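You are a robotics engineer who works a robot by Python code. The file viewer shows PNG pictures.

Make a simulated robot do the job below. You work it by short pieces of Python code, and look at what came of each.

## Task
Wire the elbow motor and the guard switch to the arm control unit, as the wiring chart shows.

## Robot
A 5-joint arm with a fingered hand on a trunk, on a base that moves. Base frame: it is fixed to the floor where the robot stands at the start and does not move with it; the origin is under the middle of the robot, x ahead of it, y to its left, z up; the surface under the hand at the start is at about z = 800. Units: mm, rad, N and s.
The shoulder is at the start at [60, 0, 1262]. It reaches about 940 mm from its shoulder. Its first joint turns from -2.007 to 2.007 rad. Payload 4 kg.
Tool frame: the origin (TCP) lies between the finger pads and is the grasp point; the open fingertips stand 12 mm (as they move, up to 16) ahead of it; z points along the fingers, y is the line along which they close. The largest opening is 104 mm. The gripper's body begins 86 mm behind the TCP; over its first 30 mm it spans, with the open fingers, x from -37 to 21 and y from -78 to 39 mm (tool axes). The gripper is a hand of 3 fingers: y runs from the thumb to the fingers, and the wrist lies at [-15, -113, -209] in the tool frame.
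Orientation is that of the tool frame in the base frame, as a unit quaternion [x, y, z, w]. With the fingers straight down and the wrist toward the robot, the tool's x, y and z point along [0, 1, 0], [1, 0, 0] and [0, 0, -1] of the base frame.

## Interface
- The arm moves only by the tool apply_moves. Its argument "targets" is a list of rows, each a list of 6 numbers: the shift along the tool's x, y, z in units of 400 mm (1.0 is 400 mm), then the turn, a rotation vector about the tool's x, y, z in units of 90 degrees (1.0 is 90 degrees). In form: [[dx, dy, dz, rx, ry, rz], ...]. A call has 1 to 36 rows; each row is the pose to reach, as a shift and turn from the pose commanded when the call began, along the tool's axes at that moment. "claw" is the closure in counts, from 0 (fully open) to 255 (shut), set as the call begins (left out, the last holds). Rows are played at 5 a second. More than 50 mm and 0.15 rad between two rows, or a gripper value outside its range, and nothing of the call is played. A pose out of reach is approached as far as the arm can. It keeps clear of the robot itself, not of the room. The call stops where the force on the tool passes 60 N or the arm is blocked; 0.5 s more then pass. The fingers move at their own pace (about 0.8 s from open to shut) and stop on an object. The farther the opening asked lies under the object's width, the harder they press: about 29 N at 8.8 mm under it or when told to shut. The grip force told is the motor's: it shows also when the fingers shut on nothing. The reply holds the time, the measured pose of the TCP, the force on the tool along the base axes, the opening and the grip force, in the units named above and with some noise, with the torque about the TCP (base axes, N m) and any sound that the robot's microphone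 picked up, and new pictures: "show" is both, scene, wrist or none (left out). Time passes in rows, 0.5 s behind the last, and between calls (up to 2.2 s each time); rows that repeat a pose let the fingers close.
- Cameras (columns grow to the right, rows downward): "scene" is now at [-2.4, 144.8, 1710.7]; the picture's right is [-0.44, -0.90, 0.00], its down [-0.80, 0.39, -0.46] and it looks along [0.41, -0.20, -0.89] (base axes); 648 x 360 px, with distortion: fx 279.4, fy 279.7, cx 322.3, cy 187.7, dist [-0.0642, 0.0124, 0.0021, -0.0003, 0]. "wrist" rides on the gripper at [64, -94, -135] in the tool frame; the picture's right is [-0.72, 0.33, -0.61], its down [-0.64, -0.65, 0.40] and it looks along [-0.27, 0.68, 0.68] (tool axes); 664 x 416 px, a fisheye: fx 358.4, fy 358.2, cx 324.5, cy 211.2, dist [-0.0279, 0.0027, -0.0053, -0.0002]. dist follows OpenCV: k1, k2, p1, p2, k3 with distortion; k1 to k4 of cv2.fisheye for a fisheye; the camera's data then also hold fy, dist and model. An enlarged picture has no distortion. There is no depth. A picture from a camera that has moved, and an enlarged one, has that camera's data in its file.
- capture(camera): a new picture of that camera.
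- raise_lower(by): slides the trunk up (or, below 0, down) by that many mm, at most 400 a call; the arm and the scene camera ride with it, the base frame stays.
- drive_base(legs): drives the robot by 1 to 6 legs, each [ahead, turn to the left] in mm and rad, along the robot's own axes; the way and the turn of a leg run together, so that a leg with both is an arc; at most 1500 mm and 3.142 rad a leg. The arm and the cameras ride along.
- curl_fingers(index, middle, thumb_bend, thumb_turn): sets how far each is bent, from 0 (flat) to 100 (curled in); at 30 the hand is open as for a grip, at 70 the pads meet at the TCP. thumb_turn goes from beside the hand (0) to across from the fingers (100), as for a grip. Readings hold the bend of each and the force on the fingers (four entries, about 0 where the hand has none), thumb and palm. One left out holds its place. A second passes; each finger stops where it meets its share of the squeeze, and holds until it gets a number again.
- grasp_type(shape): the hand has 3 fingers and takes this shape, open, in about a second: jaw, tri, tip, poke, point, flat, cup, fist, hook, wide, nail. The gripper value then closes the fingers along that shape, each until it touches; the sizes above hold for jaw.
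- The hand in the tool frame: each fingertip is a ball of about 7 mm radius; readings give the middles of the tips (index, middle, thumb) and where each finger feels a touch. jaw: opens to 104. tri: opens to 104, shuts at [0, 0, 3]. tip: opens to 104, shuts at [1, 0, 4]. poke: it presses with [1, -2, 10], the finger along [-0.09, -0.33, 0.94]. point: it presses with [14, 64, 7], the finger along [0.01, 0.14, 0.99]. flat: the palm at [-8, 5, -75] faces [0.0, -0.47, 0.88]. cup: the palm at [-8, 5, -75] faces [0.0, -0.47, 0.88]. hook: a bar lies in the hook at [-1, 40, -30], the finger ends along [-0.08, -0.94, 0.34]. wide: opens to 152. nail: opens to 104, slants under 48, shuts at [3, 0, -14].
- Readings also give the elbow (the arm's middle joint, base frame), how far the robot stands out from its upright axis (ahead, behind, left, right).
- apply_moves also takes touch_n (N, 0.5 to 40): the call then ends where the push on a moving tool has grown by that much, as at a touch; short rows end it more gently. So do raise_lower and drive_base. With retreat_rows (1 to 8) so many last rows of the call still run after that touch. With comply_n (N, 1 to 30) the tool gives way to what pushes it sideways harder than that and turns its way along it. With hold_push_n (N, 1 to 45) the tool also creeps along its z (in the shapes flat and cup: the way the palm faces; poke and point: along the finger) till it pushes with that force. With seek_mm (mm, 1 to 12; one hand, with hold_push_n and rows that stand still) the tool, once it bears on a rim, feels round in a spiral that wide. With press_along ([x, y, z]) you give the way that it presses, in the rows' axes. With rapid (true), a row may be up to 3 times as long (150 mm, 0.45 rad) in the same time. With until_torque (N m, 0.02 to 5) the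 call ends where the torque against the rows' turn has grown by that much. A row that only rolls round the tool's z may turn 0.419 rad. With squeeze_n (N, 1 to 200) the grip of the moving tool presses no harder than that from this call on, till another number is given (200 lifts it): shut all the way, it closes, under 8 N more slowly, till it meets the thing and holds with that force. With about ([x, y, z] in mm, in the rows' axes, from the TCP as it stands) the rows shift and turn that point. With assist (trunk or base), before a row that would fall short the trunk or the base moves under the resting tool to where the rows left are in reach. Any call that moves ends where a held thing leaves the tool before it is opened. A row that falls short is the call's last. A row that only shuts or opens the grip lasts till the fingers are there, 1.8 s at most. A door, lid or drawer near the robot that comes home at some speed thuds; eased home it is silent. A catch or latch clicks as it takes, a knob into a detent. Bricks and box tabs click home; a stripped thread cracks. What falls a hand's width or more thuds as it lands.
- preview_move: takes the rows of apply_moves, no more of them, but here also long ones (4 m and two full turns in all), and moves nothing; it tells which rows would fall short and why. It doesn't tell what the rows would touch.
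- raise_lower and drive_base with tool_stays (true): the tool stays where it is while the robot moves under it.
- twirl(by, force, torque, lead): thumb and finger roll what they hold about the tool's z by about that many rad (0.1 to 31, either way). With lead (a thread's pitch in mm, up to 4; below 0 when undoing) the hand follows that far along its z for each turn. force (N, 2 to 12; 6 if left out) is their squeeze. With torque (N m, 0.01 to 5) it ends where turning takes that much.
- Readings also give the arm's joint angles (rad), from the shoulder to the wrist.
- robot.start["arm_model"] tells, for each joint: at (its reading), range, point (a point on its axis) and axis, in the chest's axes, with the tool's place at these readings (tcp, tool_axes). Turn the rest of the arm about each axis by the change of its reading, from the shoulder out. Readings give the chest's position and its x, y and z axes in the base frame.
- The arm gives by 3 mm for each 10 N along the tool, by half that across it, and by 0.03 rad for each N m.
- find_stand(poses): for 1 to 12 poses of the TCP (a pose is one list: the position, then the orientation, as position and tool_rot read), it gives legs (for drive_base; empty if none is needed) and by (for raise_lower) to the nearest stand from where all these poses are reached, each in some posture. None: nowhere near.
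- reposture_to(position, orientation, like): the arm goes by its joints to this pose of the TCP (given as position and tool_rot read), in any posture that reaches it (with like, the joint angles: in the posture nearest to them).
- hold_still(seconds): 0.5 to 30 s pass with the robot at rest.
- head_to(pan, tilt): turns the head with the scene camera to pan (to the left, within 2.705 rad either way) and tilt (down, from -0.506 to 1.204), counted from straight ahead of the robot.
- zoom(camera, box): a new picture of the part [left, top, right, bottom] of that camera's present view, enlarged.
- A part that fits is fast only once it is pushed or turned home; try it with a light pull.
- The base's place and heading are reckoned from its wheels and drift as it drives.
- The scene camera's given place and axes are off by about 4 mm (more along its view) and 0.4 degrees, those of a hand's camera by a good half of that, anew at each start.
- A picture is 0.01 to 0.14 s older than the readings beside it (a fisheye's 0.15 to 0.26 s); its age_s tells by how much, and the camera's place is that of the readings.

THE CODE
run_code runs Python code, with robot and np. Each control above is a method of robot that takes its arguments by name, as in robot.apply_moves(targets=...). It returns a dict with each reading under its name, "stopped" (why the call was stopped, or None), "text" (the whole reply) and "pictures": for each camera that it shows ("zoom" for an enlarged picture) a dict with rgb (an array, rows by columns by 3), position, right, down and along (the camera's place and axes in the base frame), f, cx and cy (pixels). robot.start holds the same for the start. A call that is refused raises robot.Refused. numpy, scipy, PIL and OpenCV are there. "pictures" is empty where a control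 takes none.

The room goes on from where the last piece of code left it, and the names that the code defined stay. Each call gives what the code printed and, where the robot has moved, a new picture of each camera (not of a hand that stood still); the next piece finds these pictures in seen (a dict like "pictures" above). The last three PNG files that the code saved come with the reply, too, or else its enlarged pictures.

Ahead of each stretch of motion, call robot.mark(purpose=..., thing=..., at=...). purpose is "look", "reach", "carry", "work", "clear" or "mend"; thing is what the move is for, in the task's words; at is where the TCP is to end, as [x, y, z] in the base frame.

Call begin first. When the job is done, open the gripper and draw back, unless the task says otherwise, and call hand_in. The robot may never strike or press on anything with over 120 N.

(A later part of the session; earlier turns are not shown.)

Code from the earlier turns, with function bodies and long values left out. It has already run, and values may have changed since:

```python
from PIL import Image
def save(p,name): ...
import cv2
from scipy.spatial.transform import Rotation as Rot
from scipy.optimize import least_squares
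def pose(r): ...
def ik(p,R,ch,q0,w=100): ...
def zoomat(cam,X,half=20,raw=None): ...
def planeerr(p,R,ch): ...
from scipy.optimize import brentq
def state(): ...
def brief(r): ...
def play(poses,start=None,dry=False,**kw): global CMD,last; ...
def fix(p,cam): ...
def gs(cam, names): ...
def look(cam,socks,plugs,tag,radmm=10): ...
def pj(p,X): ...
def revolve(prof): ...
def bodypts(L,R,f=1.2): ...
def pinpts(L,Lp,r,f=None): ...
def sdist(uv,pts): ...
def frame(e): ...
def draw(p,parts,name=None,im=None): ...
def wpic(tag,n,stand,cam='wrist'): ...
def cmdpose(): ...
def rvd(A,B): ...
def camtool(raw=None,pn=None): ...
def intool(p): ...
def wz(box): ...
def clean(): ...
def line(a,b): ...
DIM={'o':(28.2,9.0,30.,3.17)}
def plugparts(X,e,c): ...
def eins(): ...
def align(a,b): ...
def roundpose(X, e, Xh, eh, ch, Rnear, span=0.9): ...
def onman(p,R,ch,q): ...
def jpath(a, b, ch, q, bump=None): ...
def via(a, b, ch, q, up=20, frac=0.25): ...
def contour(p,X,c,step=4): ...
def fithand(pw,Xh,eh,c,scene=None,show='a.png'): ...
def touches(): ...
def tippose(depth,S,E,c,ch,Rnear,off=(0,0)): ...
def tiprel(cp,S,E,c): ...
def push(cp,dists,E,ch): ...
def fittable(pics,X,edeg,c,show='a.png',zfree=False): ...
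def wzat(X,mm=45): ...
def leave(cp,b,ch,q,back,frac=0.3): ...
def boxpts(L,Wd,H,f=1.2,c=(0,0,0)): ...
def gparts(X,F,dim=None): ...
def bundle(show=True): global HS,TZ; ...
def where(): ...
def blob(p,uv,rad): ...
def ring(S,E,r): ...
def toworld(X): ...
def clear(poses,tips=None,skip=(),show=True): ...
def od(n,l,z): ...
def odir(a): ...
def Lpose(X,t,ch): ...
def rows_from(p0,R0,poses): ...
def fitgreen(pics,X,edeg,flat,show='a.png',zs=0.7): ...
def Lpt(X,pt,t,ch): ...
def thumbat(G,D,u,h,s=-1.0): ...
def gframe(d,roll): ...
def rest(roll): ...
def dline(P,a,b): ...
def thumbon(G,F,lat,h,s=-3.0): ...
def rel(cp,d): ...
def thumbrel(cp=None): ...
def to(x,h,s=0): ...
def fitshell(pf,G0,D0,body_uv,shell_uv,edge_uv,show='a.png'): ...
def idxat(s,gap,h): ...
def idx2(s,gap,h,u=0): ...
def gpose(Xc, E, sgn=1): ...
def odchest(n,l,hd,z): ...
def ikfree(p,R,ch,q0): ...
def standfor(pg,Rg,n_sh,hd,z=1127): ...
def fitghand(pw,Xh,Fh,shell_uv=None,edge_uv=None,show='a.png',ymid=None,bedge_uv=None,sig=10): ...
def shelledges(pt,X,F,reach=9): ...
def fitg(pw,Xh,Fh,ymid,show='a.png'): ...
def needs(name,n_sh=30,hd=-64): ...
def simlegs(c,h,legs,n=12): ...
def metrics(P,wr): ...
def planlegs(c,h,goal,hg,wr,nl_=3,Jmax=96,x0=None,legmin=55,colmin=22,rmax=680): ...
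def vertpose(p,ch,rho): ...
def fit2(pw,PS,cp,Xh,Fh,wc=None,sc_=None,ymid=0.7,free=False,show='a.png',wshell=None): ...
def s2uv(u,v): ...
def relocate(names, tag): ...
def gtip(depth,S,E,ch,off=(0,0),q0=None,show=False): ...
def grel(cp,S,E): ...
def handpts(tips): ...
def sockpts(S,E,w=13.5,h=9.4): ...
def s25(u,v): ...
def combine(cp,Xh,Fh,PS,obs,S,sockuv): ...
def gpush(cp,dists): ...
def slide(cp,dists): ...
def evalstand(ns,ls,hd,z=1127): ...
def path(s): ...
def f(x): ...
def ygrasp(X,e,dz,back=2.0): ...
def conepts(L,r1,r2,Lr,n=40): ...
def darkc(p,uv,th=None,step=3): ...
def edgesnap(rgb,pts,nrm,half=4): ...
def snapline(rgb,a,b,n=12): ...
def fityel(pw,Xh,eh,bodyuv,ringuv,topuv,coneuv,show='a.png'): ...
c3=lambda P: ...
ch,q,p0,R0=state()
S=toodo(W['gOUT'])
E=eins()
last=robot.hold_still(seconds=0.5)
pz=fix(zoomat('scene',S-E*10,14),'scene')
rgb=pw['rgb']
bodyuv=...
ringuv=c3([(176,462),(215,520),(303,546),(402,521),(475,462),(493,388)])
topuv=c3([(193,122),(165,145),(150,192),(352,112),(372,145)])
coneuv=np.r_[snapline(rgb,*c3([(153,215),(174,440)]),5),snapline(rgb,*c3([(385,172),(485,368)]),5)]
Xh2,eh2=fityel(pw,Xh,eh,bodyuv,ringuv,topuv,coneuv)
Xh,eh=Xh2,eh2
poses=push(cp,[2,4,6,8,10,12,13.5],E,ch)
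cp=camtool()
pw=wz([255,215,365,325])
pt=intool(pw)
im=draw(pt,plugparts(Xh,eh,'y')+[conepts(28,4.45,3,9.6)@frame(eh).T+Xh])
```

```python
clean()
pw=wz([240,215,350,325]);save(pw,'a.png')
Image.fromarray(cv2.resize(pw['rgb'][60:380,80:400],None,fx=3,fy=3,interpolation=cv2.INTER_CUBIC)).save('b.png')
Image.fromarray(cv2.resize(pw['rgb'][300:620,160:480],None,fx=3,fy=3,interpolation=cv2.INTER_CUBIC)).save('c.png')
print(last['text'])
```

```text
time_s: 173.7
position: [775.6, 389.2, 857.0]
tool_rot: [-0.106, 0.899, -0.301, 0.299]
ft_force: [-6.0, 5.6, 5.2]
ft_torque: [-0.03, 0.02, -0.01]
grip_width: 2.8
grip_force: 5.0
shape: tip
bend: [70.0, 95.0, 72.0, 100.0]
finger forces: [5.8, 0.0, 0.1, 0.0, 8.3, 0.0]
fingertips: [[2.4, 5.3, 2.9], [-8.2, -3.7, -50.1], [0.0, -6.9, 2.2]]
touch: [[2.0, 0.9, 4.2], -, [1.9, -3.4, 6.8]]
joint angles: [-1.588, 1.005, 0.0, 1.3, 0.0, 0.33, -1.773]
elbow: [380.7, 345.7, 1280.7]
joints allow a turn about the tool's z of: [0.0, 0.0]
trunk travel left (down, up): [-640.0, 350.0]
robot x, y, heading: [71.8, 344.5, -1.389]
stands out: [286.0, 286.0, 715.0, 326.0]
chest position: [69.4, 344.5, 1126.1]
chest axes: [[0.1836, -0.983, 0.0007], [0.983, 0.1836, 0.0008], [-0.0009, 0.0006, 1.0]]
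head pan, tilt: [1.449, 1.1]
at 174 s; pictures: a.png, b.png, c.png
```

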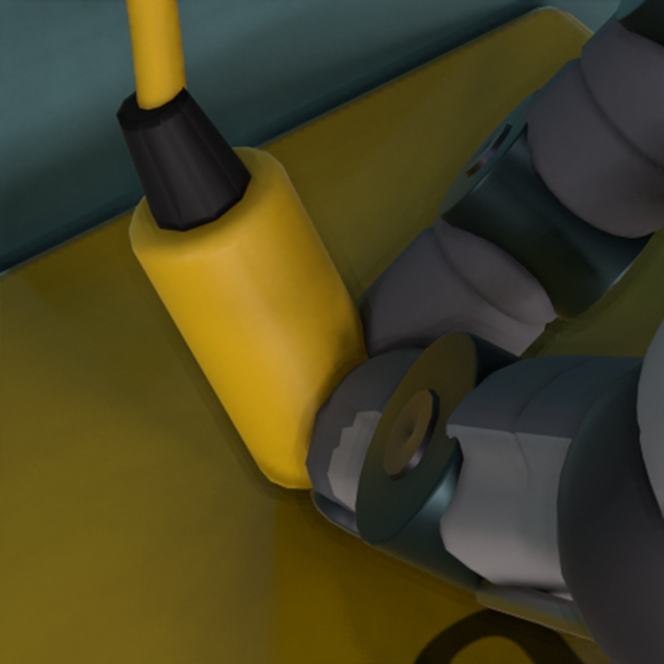

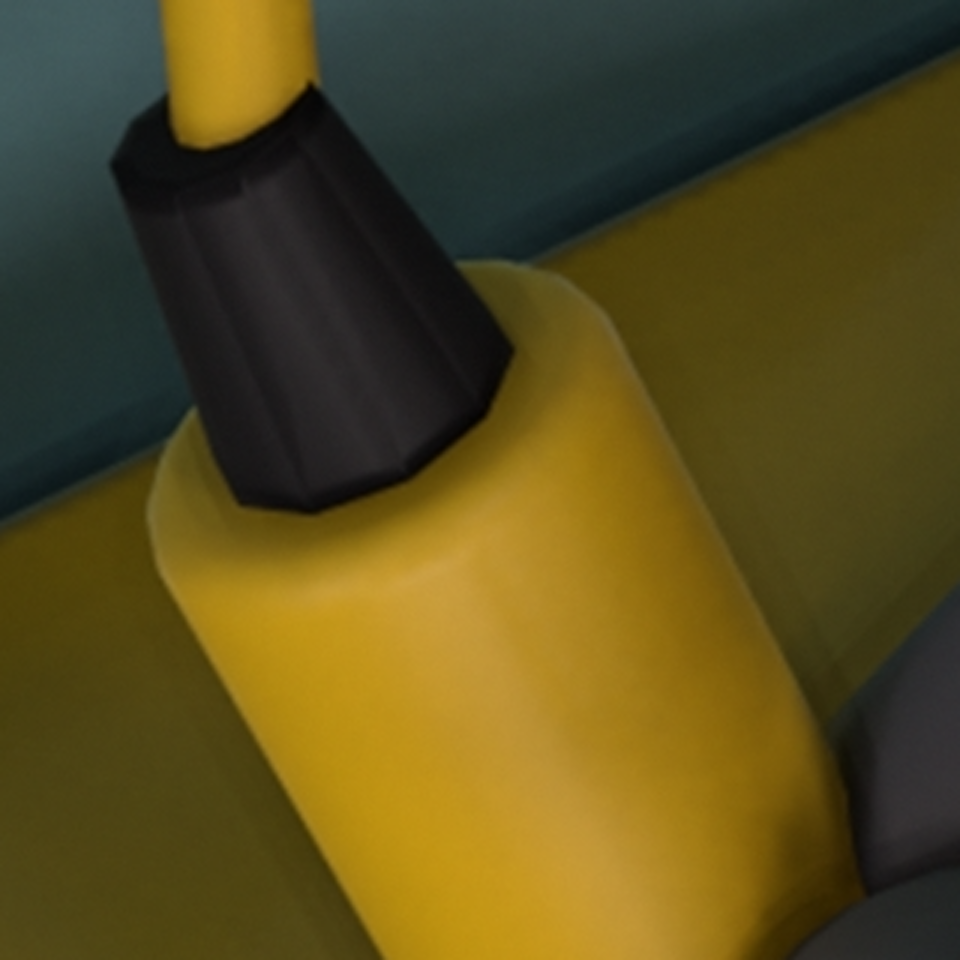

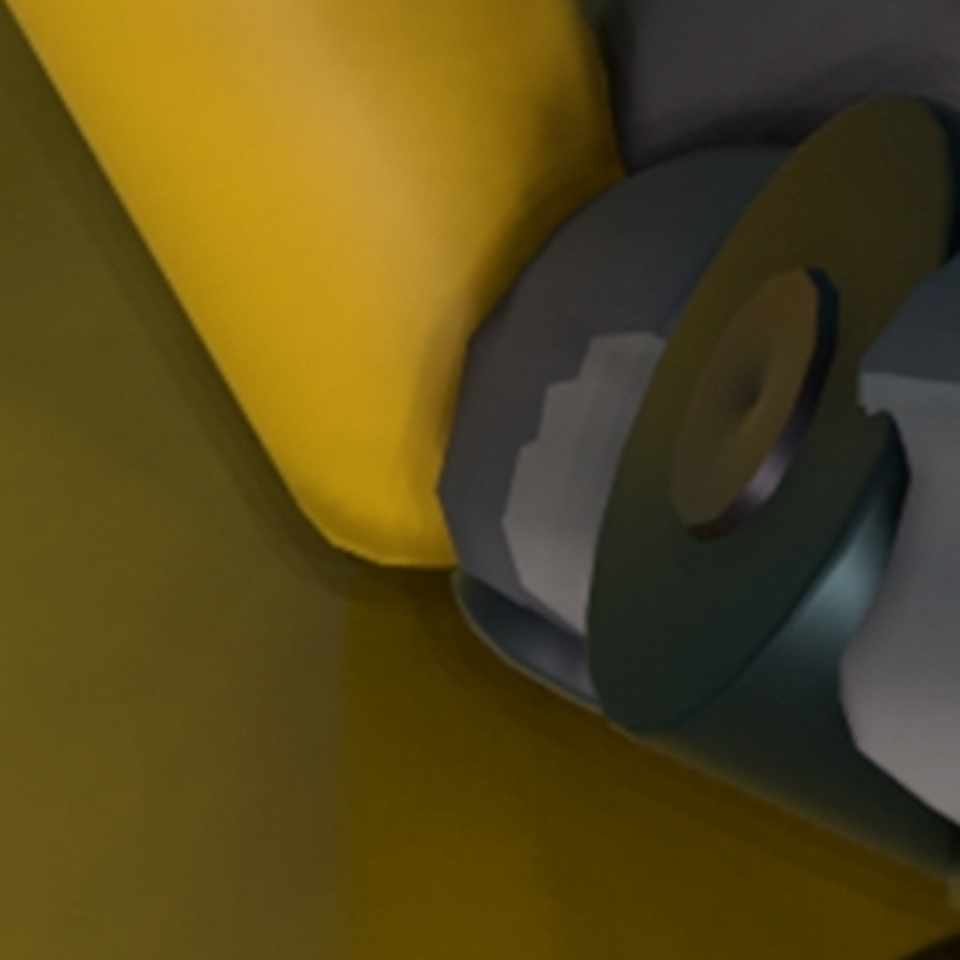

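```python
clean()
cb=lambda P:(np.array(P,float)+.5)/3-.5+[80,60]
cc=lambda P:(np.array(P,float)+.5)/3-.5+[160,300]
rgb=pw['rgb']
bodyuv=np.r_[snapline(rgb,cb((175,600)),cc((290,485)),20),snapline(rgb,*cb([(630,360),(820,730)]),14),cb([(147,510),(157,565),(165,450),(195,408),(460,262),(510,262),(565,280),(607,318)]),cc([(335,545),(385,564),(450,567)])]
ringuv=cb([(240,505),(315,513),(410,478),(485,417),(515,350)]);topuv=cb([(168,97),(133,120),(110,163),(310,80)])
coneuv=np.r_[snapline(rgb,*cb([(120,195),(230,485)]),5),snapline(rgb,*cb([(335,110),(500,335)]),5)]
import inspect
src_=inspect.getsource(fityel).replace('def fityel(pw,Xh,eh,bodyuv,ringuv,topuv,coneuv,show=\'a.png\')','def fityelfree(pw,Xh,eh,bodyuv,ringuv,topuv,coneuv,show=\'a.png\',sg=1.0)').replace('[1]/0.5,(ee@pl)/0.06]','[1]/50,(ee@pl)/6]').replace('[.15,.15,.3,.1,.4]','(np.array([.05,.05,.2,.04,.3])*sg)')
exec(src_)
CONE=(4.46,3.0,9.7);DIM['y']=(28.0,6.96,9.2,2.5)
Xh3,eh3=fityelfree(pw,Xh+[8,0,0],eh,bodyuv,ringuv,topuv,coneuv)
F=frame(E);Xw=cp[0]+cp[1]@Xh3;ew=cp[1]@eh3
print('centre',(Xw-S)@F,'front',(Xw+14*ew-S)@F,'tip',(Xw+23.2*ew-S)@F,'dir',np.degrees(ew@F)[1:])
tips=np.array(last['fingertips'])@cp[1].T+cp[0];print((tips-S)@F);print((np.array(touches())@cp[1].T+cp[0]-S)@F)
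```

```text
Xh [15.3  -6.34  0.4 ] eh [-0.8   0.09  0.6 ] t 36.93 tip [-3.17 -4.29 14.29] axis off pinch [ 2.66 -3.86  4.11] pinch along 13.370989075405795 dims [-0.76  0.16  2.89 -0.3  -1.2 ] sd [0.55 1.06 1.6 ] [0.59 0.63] cost 1430.1
centre [-24.54  -5.4    3.97] front [-10.78  -2.95   3.16] tip [-1.74 -1.33  2.63] dir [10.06 -3.31]
[[-14.15   8.53   1.45]
 [-39.57  28.29  45.79]
 [-11.72   0.24  10.43]]
[[-12.63   4.68   3.48]
 [-10.5    0.24   4.47]]
at 174 s; pictures: a.png
```

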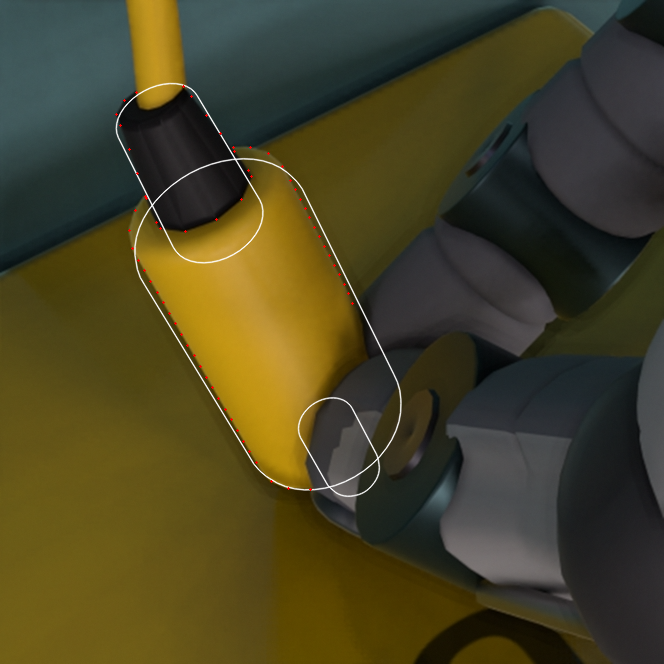

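```python
clean()
def fitfree(pw,X0,e0,bodyuv,ringuv,topuv,coneuv,show='a.png',extra=None):
    pt=intool(pw);L,Rr,Lp,r=DIM['y'];s=pt['f']/np.linalg.norm(X0-pt['position'])
    def un(x):
        ee=e0+x[3]*np.array([0,1.,0])+x[4]*np.cross(e0,[0,1.,0]);ee/=np.linalg.norm(ee);w=np.cross(ee,[0,1.,0]);w/=np.linalg.norm(w)
        return x[:3],ee,np.c_[ee,np.cross(w,ee),w]
    def f(x):
        X,ee,F=un(x);C=conepts(L,*(np.array(CONE)+x[5:8]),n=60)@F.T+X
        rr=[sdist(pj(pt,bodypts(L+x[10],Rr+x[8],1.2+x[9])@F.T+X),bodyuv)/s/0.1,sdist(pj(pt,C[:60]),ringuv)/s/0.08,sdist(pj(pt,C[60:]),topuv)/s/0.1,(sdist(pj(pt,C),coneuv)/s+0.07)/0.15]
        rr.append(x[5:11]/[.05,.05,.2,.04,.3,.2])
        if extra:rr.append(extra(X,ee))
        return np.concatenate(rr)
    def f5(x): return f(np.r_[x,np.zeros(6)])
    bs=[least_squares(f5,np.r_[X0,a,b_]) for a in(-.3,0,.3) for b_ in(-.3,0,.3)];print([round(b.cost) for b in bs])
    b=least_squares(f,np.r_[min(bs,key=lambda z:z.cost).x,np.zeros(6)]);X,ee,F=un(b.x);sd=np.sqrt(np.diag(np.linalg.pinv(b.jac.T@b.jac)))
    im=draw(pt,[bodypts(L,Rr)@F.T+X,pinpts(L,Lp,r)@F.T+X,conepts(L,*(np.array(CONE)+b.x[5:8]))@F.T+X])
    for u in np.r_[bodyuv,ringuv,topuv,coneuv]:cv2.circle(im,tuple(int(round(v)) for v in u),1,(255,0,0),-1)
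    Image.fromarray(im).save(show)
    print('X',X,'e',ee,'dims',b.x[5:],'sd',sd[:3],np.degrees(sd[3:5]),'cost',b.cost.round(1));return X,ee
Xh3,eh3=fitfree(pw,np.array([12,-3,6.]),eh,bodyuv,ringuv,topuv,coneuv)
F=frame(E);Xw=cp[0]+cp[1]@Xh3;ew=cp[1]@eh3
print('centre',(Xw-S)@F,'front',(Xw+14*ew-S)@F,'tip',(Xw+23.2*ew-S)@F,'dir',np.degrees(ew@F)[1:])
```

```text
[6, 6, 6, 6, 6, 6, 6, 6, 6]
X [13.32 -1.01  8.01] e [-0.89 -0.09  0.44] dims [-0.03 -0.04  0.15  0.01 -0.04  0.03] sd [0.24 0.46 0.7 ] [0.31 0.33] cost 4.3
centre [-18.58  -3.48  -3.17] front [-5.   -1.52 -0.39] tip [ 3.92 -0.24  1.44] dir [ 8.   11.39]
at 174 s; pictures: a.png
```

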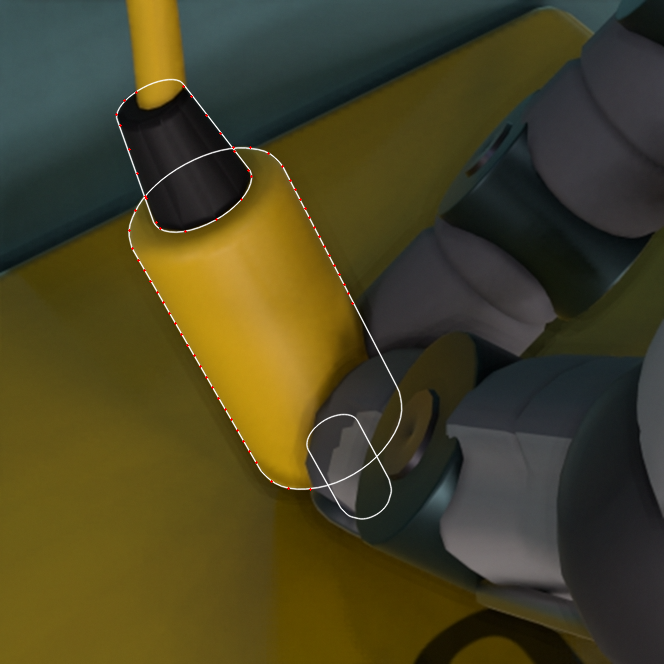

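```python
clean()
c0=poses[-1];F=frame(E);PY=np.array([0.7,-0.9,3.8])
def pinchpose(Pw,R0):
    p=Pw-R0@PY;ch,q,_,_=state()
    def P(r): R=Rot.from_rotvec(E*r).as_matrix()@R0;return Pw-R@PY,R
    return P(brentq(lambda r:planeerr(*P(r),ch),-0.4,0.4))
print('cmd pinch',(c0[0]+c0[1]@PY-S)@F)
poses=[pinchpose(S+F@v,c0[1]) for v in([-15.5,1.5,2.5],[-20,-0.5,0.5],[-23.5,-2.8,-2.5])]
robot.mark(purpose='mend',thing='yellow lead plug in guard switch OUT',at=[float(v) for v in poses[-1][0]])
play(poses,start=c0,claw=200)
cp=camtool();pw=wz([255,215,365,325]);save(pw,'a.png')
tips=np.array(last['fingertips'])@cp[1].T+cp[0];print((tips-S)@F)
```

```text
cmd pinch [-8.26  1.87  3.81]
pos [763.4 381.9 848.9] F [-0.3, 0.2, -0.6] T [0.0, 0.03, -0.03] w 25.2 gf 0.0 stopped None
  tips [[0.9, 20.0, 4.2], [-9.1, -4.7, -48.2], [1.3, -21.3, 2.6]] ff [0.0, 0.0, 0.0, 0.1, 0.1, 0.0] q [ -90.9   56.4   78.7   15.8 -101.8]
  > joints allow a turn about the tool's z of: [0.0, 0.0]
  err [ 0.92 -0.68 -0.55] [ 0.08  0.06 -0.07] 3 rows
[[-24.39  12.71 -17.43]
 [-48.51  19.64  35.73]
 [-22.19 -19.44   8.46]]
at 175 s; pictures: scene, wrist, a.png
```

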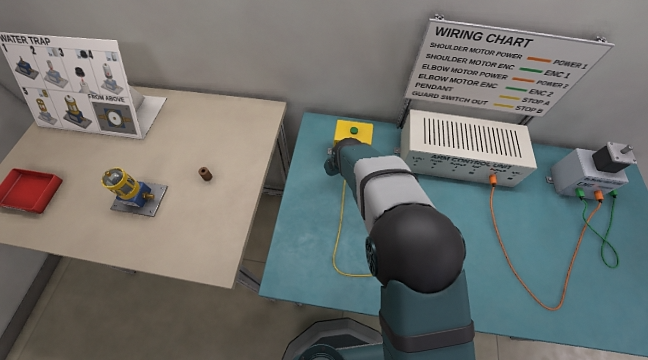

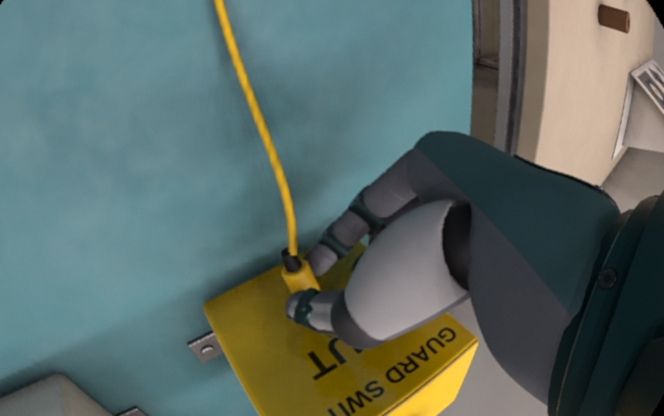

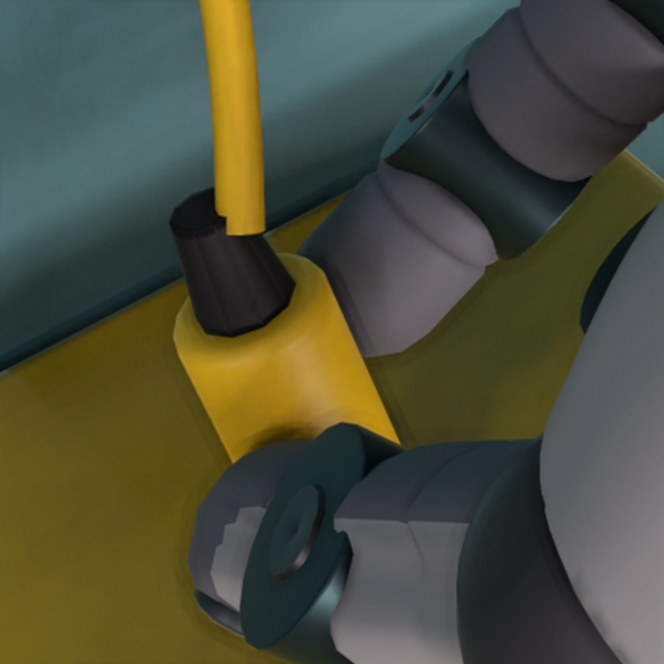

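```python
clean()
last=robot.hold_still(seconds=0.5);brief(last)
cp=camtool();pw=wz([255,215,365,325]);save(pw,'a.png')
Image.fromarray(cv2.resize(pw['rgb'][150:470,130:450],None,fx=3,fy=3,interpolation=cv2.INTER_CUBIC)).save('b.png')
```

```text
pos [763.3 382.3 849.1] F [0.0, 0.4, -0.5] T [0.02, -0.01, -0.02] w 24.5 gf 0.1 stopped None
  tips [[0.1, 17.5, 3.9], [-9.1, -4.4, -46.6], [0.4, -18.9, 3.1]] ff [0.1, 0.0, 0.1, 0.1, 0.0, 0.0] q [ -90.9   56.4   78.7   15.9 -101.8]
  > mean force: [-0.17, 0.18, -0.13]
at 175 s; pictures: scene, wrist, a.png, b.png
```

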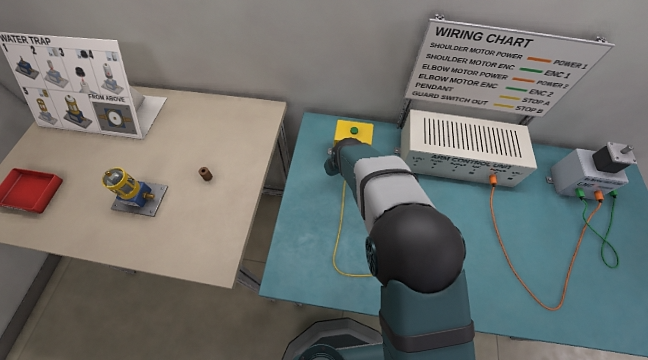

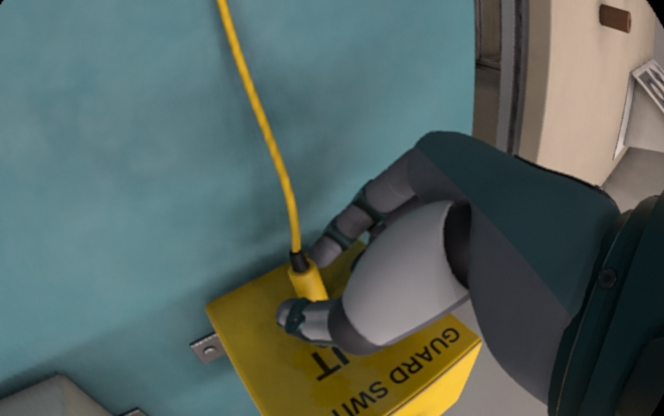

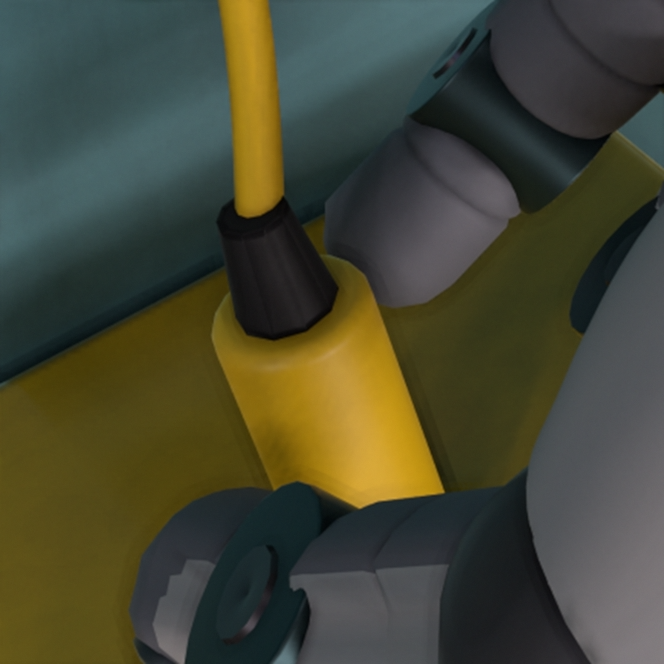

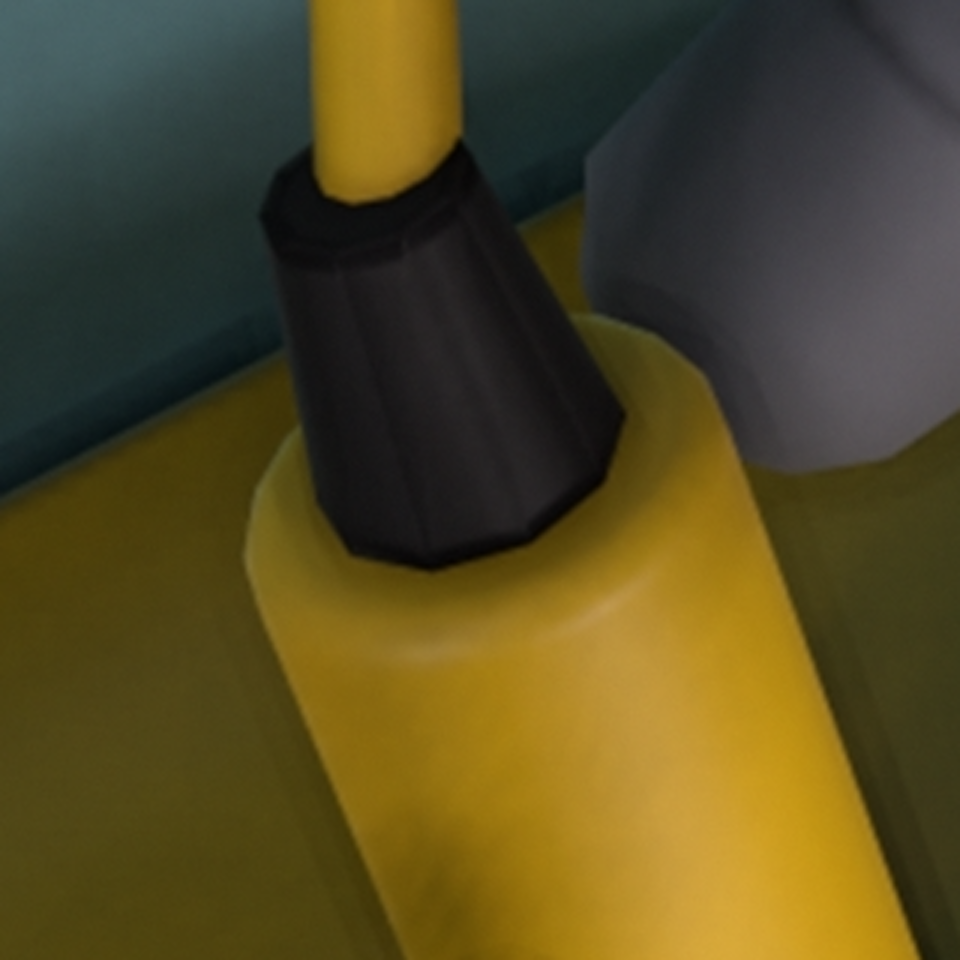

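```python
clean();rgb=pw['rgb']
bodyuv=np.r_[snapline(rgb,*c3([(255,595),(402,950)]),14),snapline(rgb,*c3([(735,440),(915,950)]),14),c3([(244,555),(252,500),(275,455),(300,425),(572,313),(605,316),(655,333),(708,378)])]
ringuv=c3([(318,500),(352,553),(432,571),(530,543),(607,480),(626,415)]);topuv=c3([(312,147),(277,172),(259,215),(461,138),(474,165)])
coneuv=np.r_[snapline(rgb,*c3([(267,250),(314,480)]),5),snapline(rgb,*c3([(485,185),(612,395)]),5)]
Xh4,eh4=fitfree(pw,np.array([0,0,6.]),eh3,bodyuv,ringuv,topuv,coneuv)
F=frame(E);Xw=cp[0]+cp[1]@Xh4;ew=cp[1]@eh4
print('centre',(Xw-S)@F,'front',(Xw+14*ew-S)@F,'tip',(Xw+23.2*ew-S)@F,'dir',np.degrees(ew@F)[1:])
d=PY-Xh4;print('pinch along',d@eh4,'axis off pinch',-(d-eh4*(d@eh4)))
```

```text
[4, 4, 4, 4, 4, 4, 4, 4, 4]
X [-2.99 -0.79  5.74] e [-0.85 -0.12  0.52] dims [-0.01 -0.01  0.04  0.    0.   -0.03] sd [0.34 0.52 0.71] [0.86 0.67] cost 3.3
centre [-18.87  -2.23  -3.72] front [-5.05 -1.26 -1.69] tip [ 4.03 -0.62 -0.36] dir [3.97 8.29]
pinch along -4.118637398807375 axis off pinch [-0.19  0.6  -0.18]
at 175 s; pictures: a.png
```

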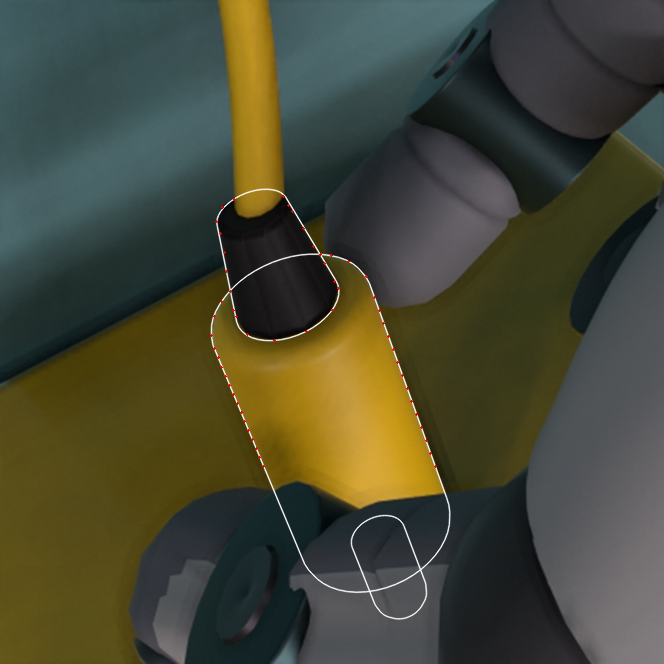

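```python
clean()
last=robot.apply_moves(targets=[[0]*6]*4,claw=255);brief(last)
cp=camtool();pw=wz([255,215,365,325]);pt=intool(pw)
im=draw(pt,plugparts(Xh4,eh4,'y')+[conepts(28,*CONE)@frame(eh4).T+Xh4]);Image.fromarray(im).save('a.png')
Image.fromarray(cv2.resize(pw['rgb'][150:470,130:450],None,fx=3,fy=3,interpolation=cv2.INTER_CUBIC)).save('b.png')
```

```text
pos [763.5 381.8 849.4] F [0.4, -2.4, 0.9] T [0.0, -0.05, -0.03] w 8.1 gf 29.4 stopped None
  tips [[0.5, 10.3, 3.9], [-9.6, -3.4, -53.8], [-0.5, -11.7, 1.9]] ff [27.2, 0.1, 0.0, 0.0, 28.8, 0.1] q [ -90.8   56.4   78.7   15.8 -101.8]
  > mean force: [0.08, -0.43, 0.45]
  > touch: [[1.3, 6.6, 2.8], -, [0.0, -7.6, 2.9]]
  > joints allow a turn about the tool's z of: [0.0, 0.0]
at 177 s; pictures: scene, wrist, a.png, b.png
```

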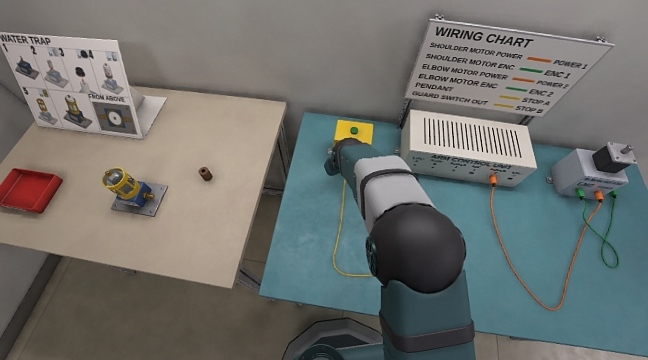

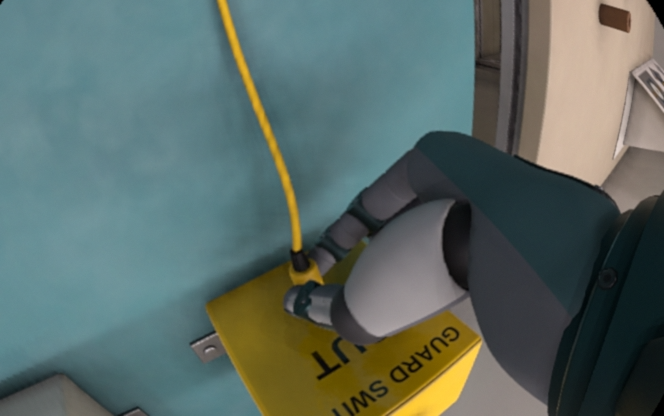

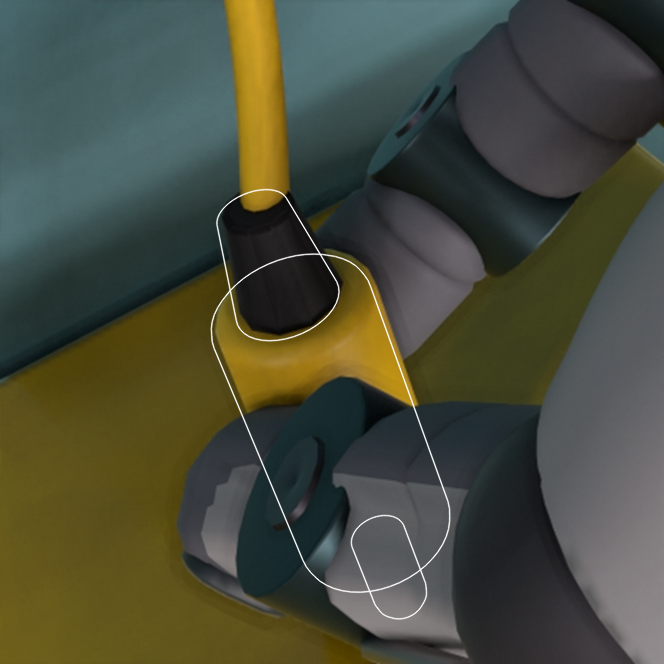

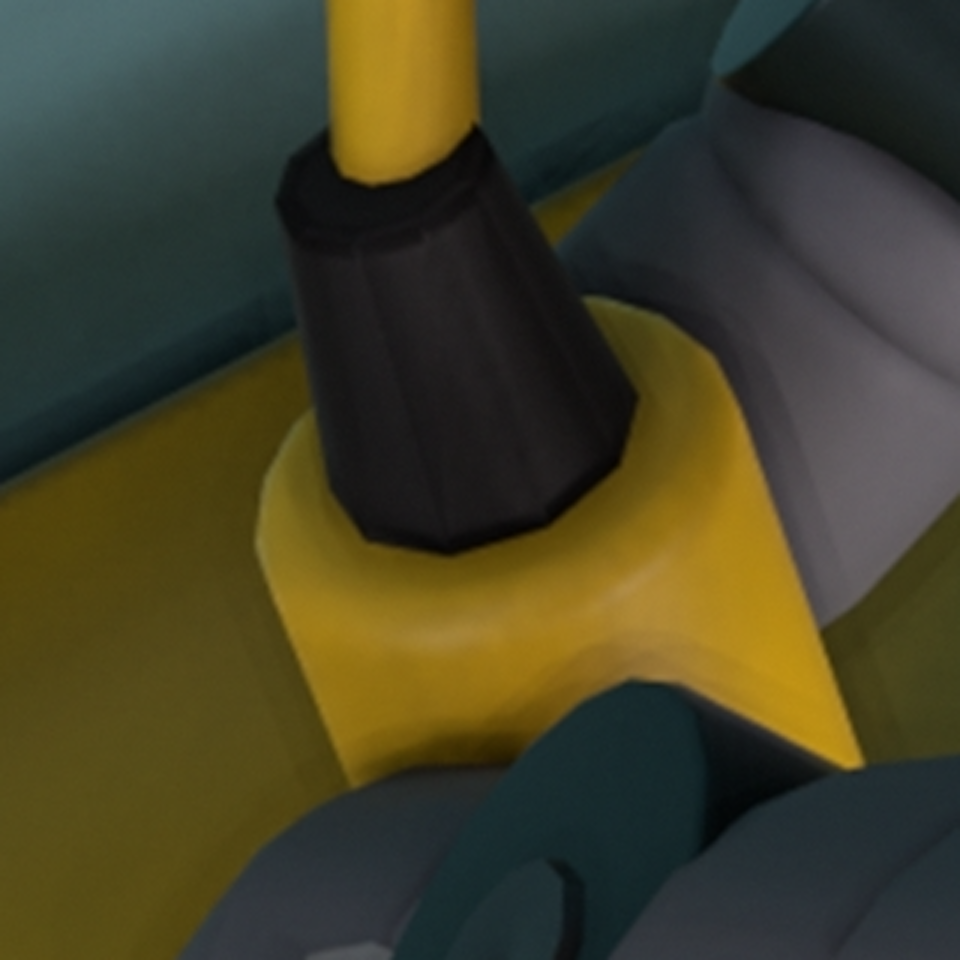

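```python
clean();rgb=pw['rgb'];TOUCH=touches()
bodyuv=np.r_[snapline(rgb,*c3([(266,585),(348,775)]),12),snapline(rgb,*c3([(748,425),(858,750)]),14),c3([(255,540),(262,487),(287,438),(312,408),(583,295),(615,297),(668,316),(715,355)])]
ringuv=c3([(330,487),(367,539),(449,555),(546,526),(621,463),(638,398)]);topuv=c3([(329,127),(292,155),(275,200),(476,120),(492,148)])
coneuv=np.r_[snapline(rgb,*c3([(284,235),(327,465)]),5),snapline(rgb,*c3([(503,170),(625,378)]),5)]
Xh,eh=fitfree(pw,Xh4,eh4,bodyuv,ringuv,topuv,coneuv,extra=lambda X,ee:[(X+ee*((PY-X)@ee))[1]/0.5+0.6/0.5])
F=frame(E);Xw=cp[0]+cp[1]@Xh;ew=cp[1]@eh
print('centre',(Xw-S)@F,'tip',(Xw+23.2*ew-S)@F,'dir',np.degrees(ew@F)[1:])
ch,q,p0,R0=state()
piv=Xw+ew*((1.5-(Xw-S)@E)/(ew@E));arm=np.linalg.norm(piv-Xw);print('pivot',(piv-S)@F)
def sq(s,d=0):
    e_=ew+(E-ew)*s;e_/=np.linalg.norm(e_);return roundpose(piv-e_*arm+E*d,e_,Xh,eh,ch,cp[1],0.5)
poses=[sq(.33),sq(.67),sq(1),sq(1)];print([np.degrees(ik(*p_,ch,q)[0]).round(1) for p_ in poses[2:3]]);clear(poses)
play(poses,start=cp)
last=robot.hold_still(seconds=0.5);brief(last)
cp=camtool();tiprel(cp,S,E,'y');pw=wz([255,215,365,325]);pt=intool(pw)
im=draw(pt,plugparts(Xh,eh,'y')+[conepts(28,*CONE)@frame(eh).T+Xh]);Image.fromarray(im).save('b.png')
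```

```text
[5, 5, 5, 5, 5, 5, 5, 5, 5]
X [-2.63 -0.7   4.9 ] e [-0.84 -0.11  0.53] dims [-0.02 -0.01  0.02 -0.02  0.01 -0.04] sd [0.26 0.35 0.47] [0.89 0.67] cost 4.7
centre [-19.47  -2.52  -3.13] tip [ 3.47 -0.98 -0.04] dir [3.81 7.62]
pivot [ 1.5  -1.12 -0.31]
[array([-90.9,  59.6,  69. ,  29.8, -97.5])]
{'guard': (13.1, 3, 1), 'table': (33.2, 0, 0)}
pos [762.6 384.7 852. ] F [-0.1, -0.9, 1.4] T [-0.01, 0.01, -0.05] w 8.1 gf 28.6 stopped None
  tips [[0.5, 10.3, 3.9], [-8.5, -2.4, -57.3], [1.5, -12.0, 2.1]] ff [26.9, 0.0, 0.0, 0.0, 29.0, 0.0] q [-90.9  59.2  69.7  29.4 -97.9]
  > touch: [[1.8, 7.2, 3.1], -, [1.9, -7.9, 2.5]]
  > joints allow a turn about the tool's z of: [0.349, 0.0]
  err [-0.88  1.36  0.45] [-0.06 -0.21  0.51] 4 rows
pos [762.6 384.8 852.1] F [0.6, -2.0, 2.5] T [-0.01, -0.07, -0.02] w 8.1 gf 28.7 stopped None
  tips [[0.5, 10.3, 3.9], [-8.5, -2.4, -57.3], [1.5, -12.0, 2.1]] ff [26.9, 0.0, 0.1, 0.0, 29.1, 0.0] q [-90.9  59.2  69.7  29.3 -97.9]
  > mean force: [0.04, -1.83, 1.3]
  > touch: [[1.6, 7.7, 2.5], -, [0.9, -6.2, 2.9]]
tip rel [ 0.83 -0.92  0.14] dir [0.54 0.15]
at 179 s; pictures: scene, wrist, a.png, b.png
```

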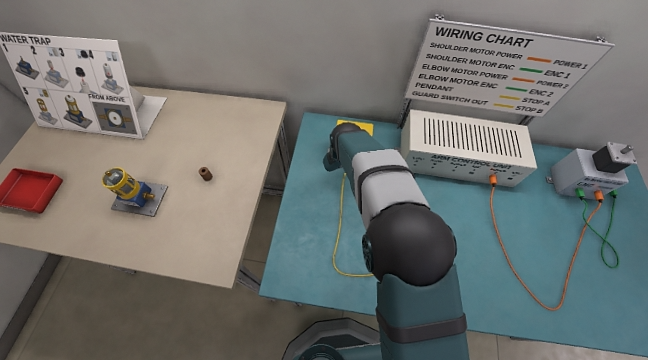

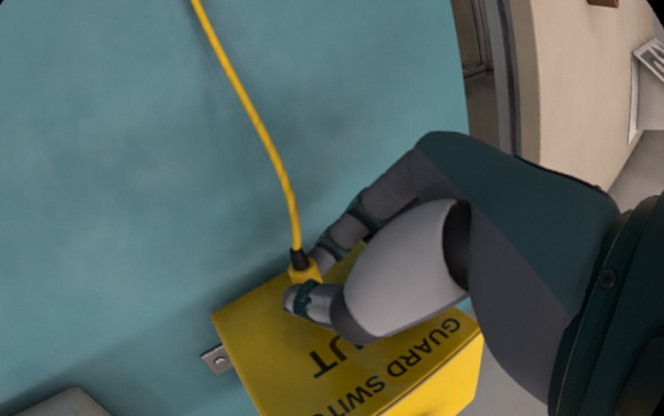

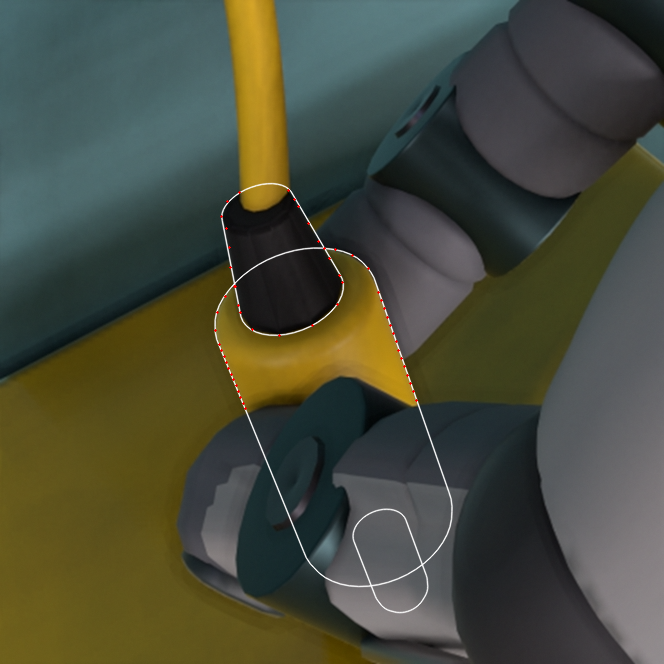

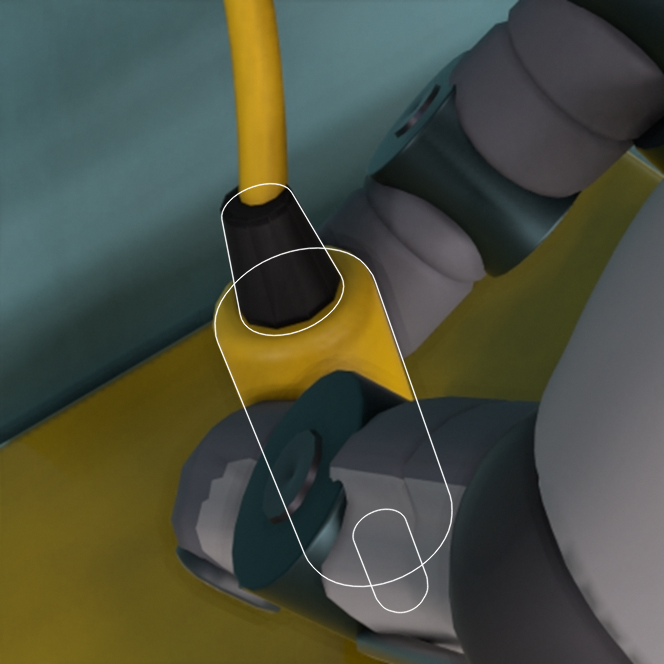

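```python
clean();ch,q,p0,R0=state()
X0=cp[0]+cp[1]@Xh
poses=[roundpose(X0+F@[d_,-0.8,0.6],E,Xh,eh,ch,cp[1],0.3) for d_ in(1.5,3.5,6,8,10)]
robot.mark(purpose='work',thing='yellow lead plug into guard switch OUT',at=[float(v) for v in poses[-1][0]])
play(poses,start=cp,touch_n=16);c0=poses[-1]
cp=camtool();tiprel(cp,S,E,'y');tiprel(pose(last),S,E,'y');print(np.array(last['ft_force'])@F);pw=wz([255,215,365,325]);pt=intool(pw)
im=draw(pt,plugparts(Xh,eh,'y')+[conepts(28,*CONE)@frame(eh).T+Xh]);Image.fromarray(im).save('b.png')
```

```text
pos [769.9 385.2 851.9] F [-9.3, 0.5, 1.4] T [-0.03, 0.01, -0.01] w 8.4 gf 29.3 stopped None
  tips [[2.6, 10.4, 4.9], [-8.5, -2.4, -57.3], [2.7, -10.8, 1.8]] ff [28.3, 0.0, 0.0, 0.0, 29.5, 0.0] q [-90.8  61.   65.9  32.1 -97.5]
  > touch: [[1.9, 7.1, 3.3], -, [2.4, -7.6, 3.0]]
  > joints allow a turn about the tool's z of: [0.349, 0.0]
  err [-0.8   3.39 -0.63] [-0.14  0.59 -0.06] 5 rows
tip rel [9.31 0.9  0.05] dir [-0.1  -0.55]
tip rel [ 9.67  1.32 -0.22] dir [-0.06 -0.57]
[-9.3  -0.41  1.4 ]
at 180 s; pictures: scene, wrist, b.png
```

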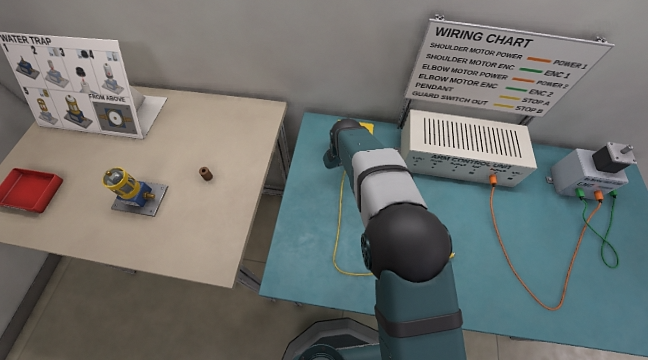

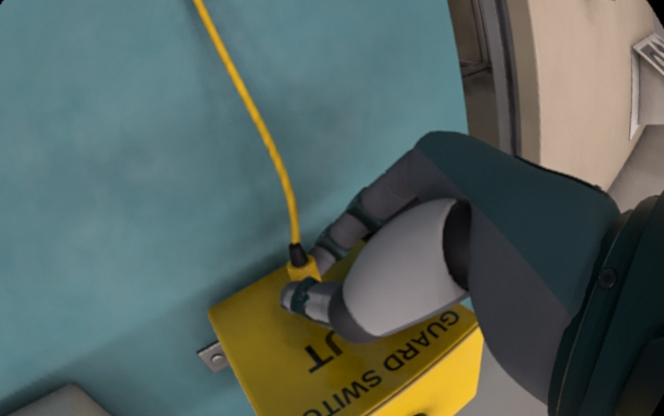

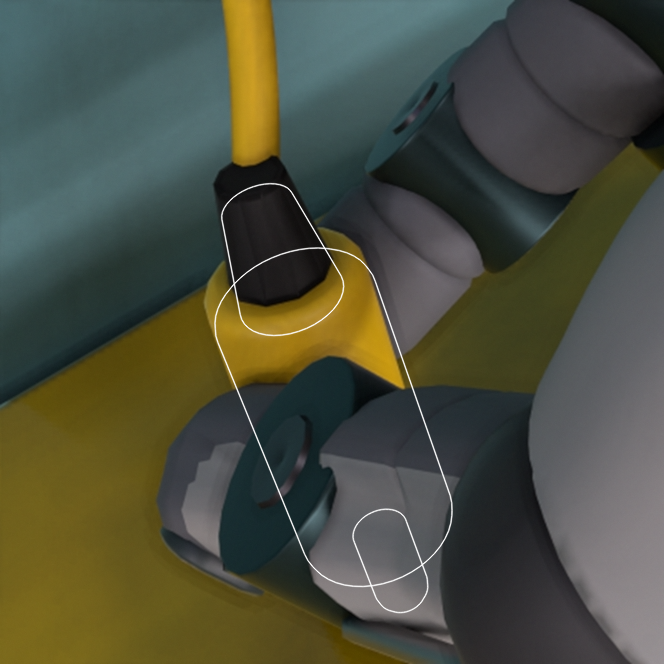

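```python
clean()
X0=c0[0]+c0[1]@Xh
poses=[roundpose(X0+F@[d_,-0.15*d_,0.05*d_],E,Xh,eh,ch,c0[1],0.3) for d_ in(2,4,6,7.5)]
play(poses,start=c0,touch_n=9);c0=poses[-1]
cp=camtool();tiprel(cp,S,E,'y');tiprel(pose(last),S,E,'y');print(np.array(last['ft_force'])@F);pw=wz([255,215,365,325]);pt=intool(pw)
im=draw(pt,plugparts(Xh,eh,'y')+[conepts(28,*CONE)@frame(eh).T+Xh]);Image.fromarray(im).save('b.png')
```

```text
pos [771.2 383.3 852.3] F [-6.2, 0.1, 0.8] T [0.02, 0.05, 0.0] w 8.3 gf 28.9 stopped stopped in row 4: the force on the tool changed by as much as was asked; the commanded pose now lies on the row's line, as far along as the tool got
  tips [[0.3, 10.8, 4.2], [-8.6, -1.9, -58.8], [1.9, -11.6, 2.4]] ff [28.8, 0.1, 0.1, 0.1, 29.7, 0.0] q [-90.7  61.1  65.6  32.1 -97.6]
  > touch: [[2.4, 6.7, 2.9], -, [1.9, -6.1, 2.6]]
  > joints allow a turn about the tool's z of: [0.349, 0.0]
  > heard: snap
  > stopped in row 4: the force on the tool changed by as much as was asked; the commanded pose now lies on the row's line, as far along as the tool got
  err [-6.86  3.34 -0.6 ] [-0.05  0.34  0.02] 4 rows
tip rel [11.18 -1.03 -0.03] dir [ 0.01 -0.54]
tip rel [11.17 -0.4   0.29] dir [ 0.02 -0.33]
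[-6.18 -0.51  0.8 ]
at 182 s; pictures: scene, wrist, b.png
```

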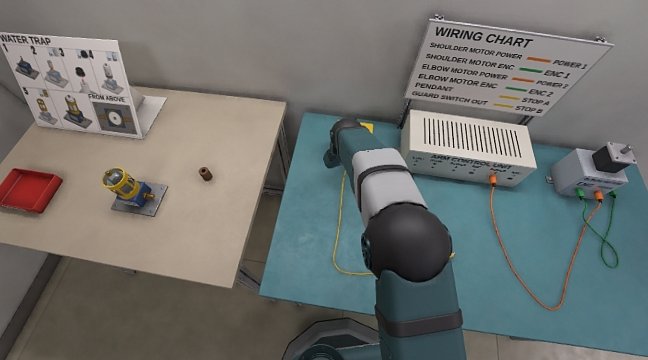

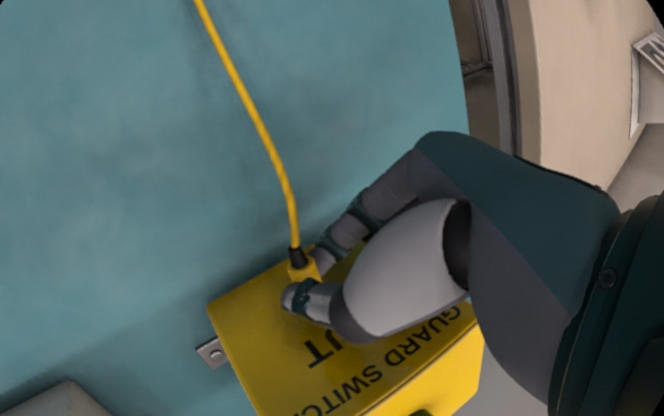

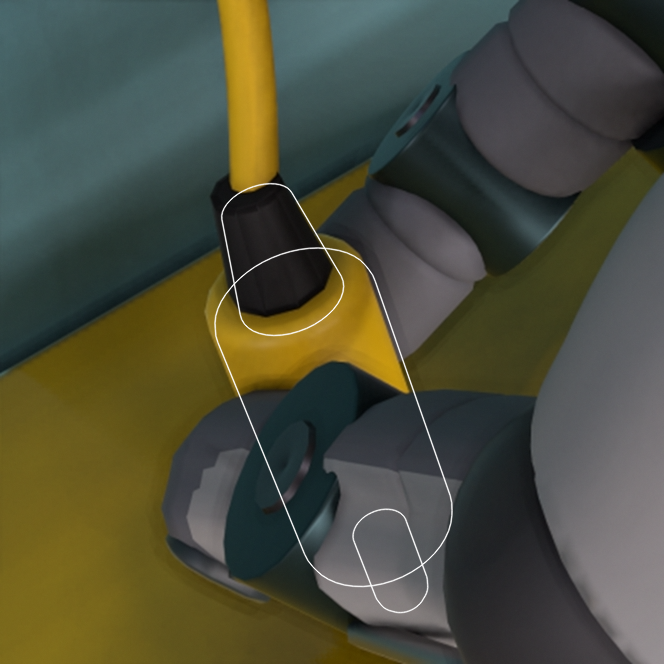

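```python
clean()
poses=push(cp,[-2.5,-5,-7,-7,-7],E,ch);play(poses,start=cp);c0=poses[-1]
cp=camtool();tiprel(cp,S,E,'y');print(np.array(last['ft_force'])@F)
```

```text
pos [769.1 382.8 852. ] F [7.4, -0.3, -0.2] T [0.0, 0.0, -0.03] w 8.2 gf 29.4 stopped None
  tips [[0.3, 10.8, 4.2], [-8.6, -1.9, -58.8], [0.2, -10.5, 2.1]] ff [27.3, 0.1, 0.0, 0.0, 27.8, 0.1] q [-90.7  60.2  67.4  30.8 -97.6]
  > mean force: [7.03, -1.69, -0.74]
  > touch: [[0.4, 7.1, 2.9], -, [-0.2, -7.2, 3.2]]
  > joints allow a turn about the tool's z of: [0.349, 0.0]
  err [ 4.9  -0.55 -0.08] [ 0.02 -0.43  0.  ] 5 rows
tip rel [ 9.01 -2.46  0.53] dir [-0.03 -0.25]
[ 7.39  0.42 -0.2 ]
at 183 s; pictures: scene, wrist
```

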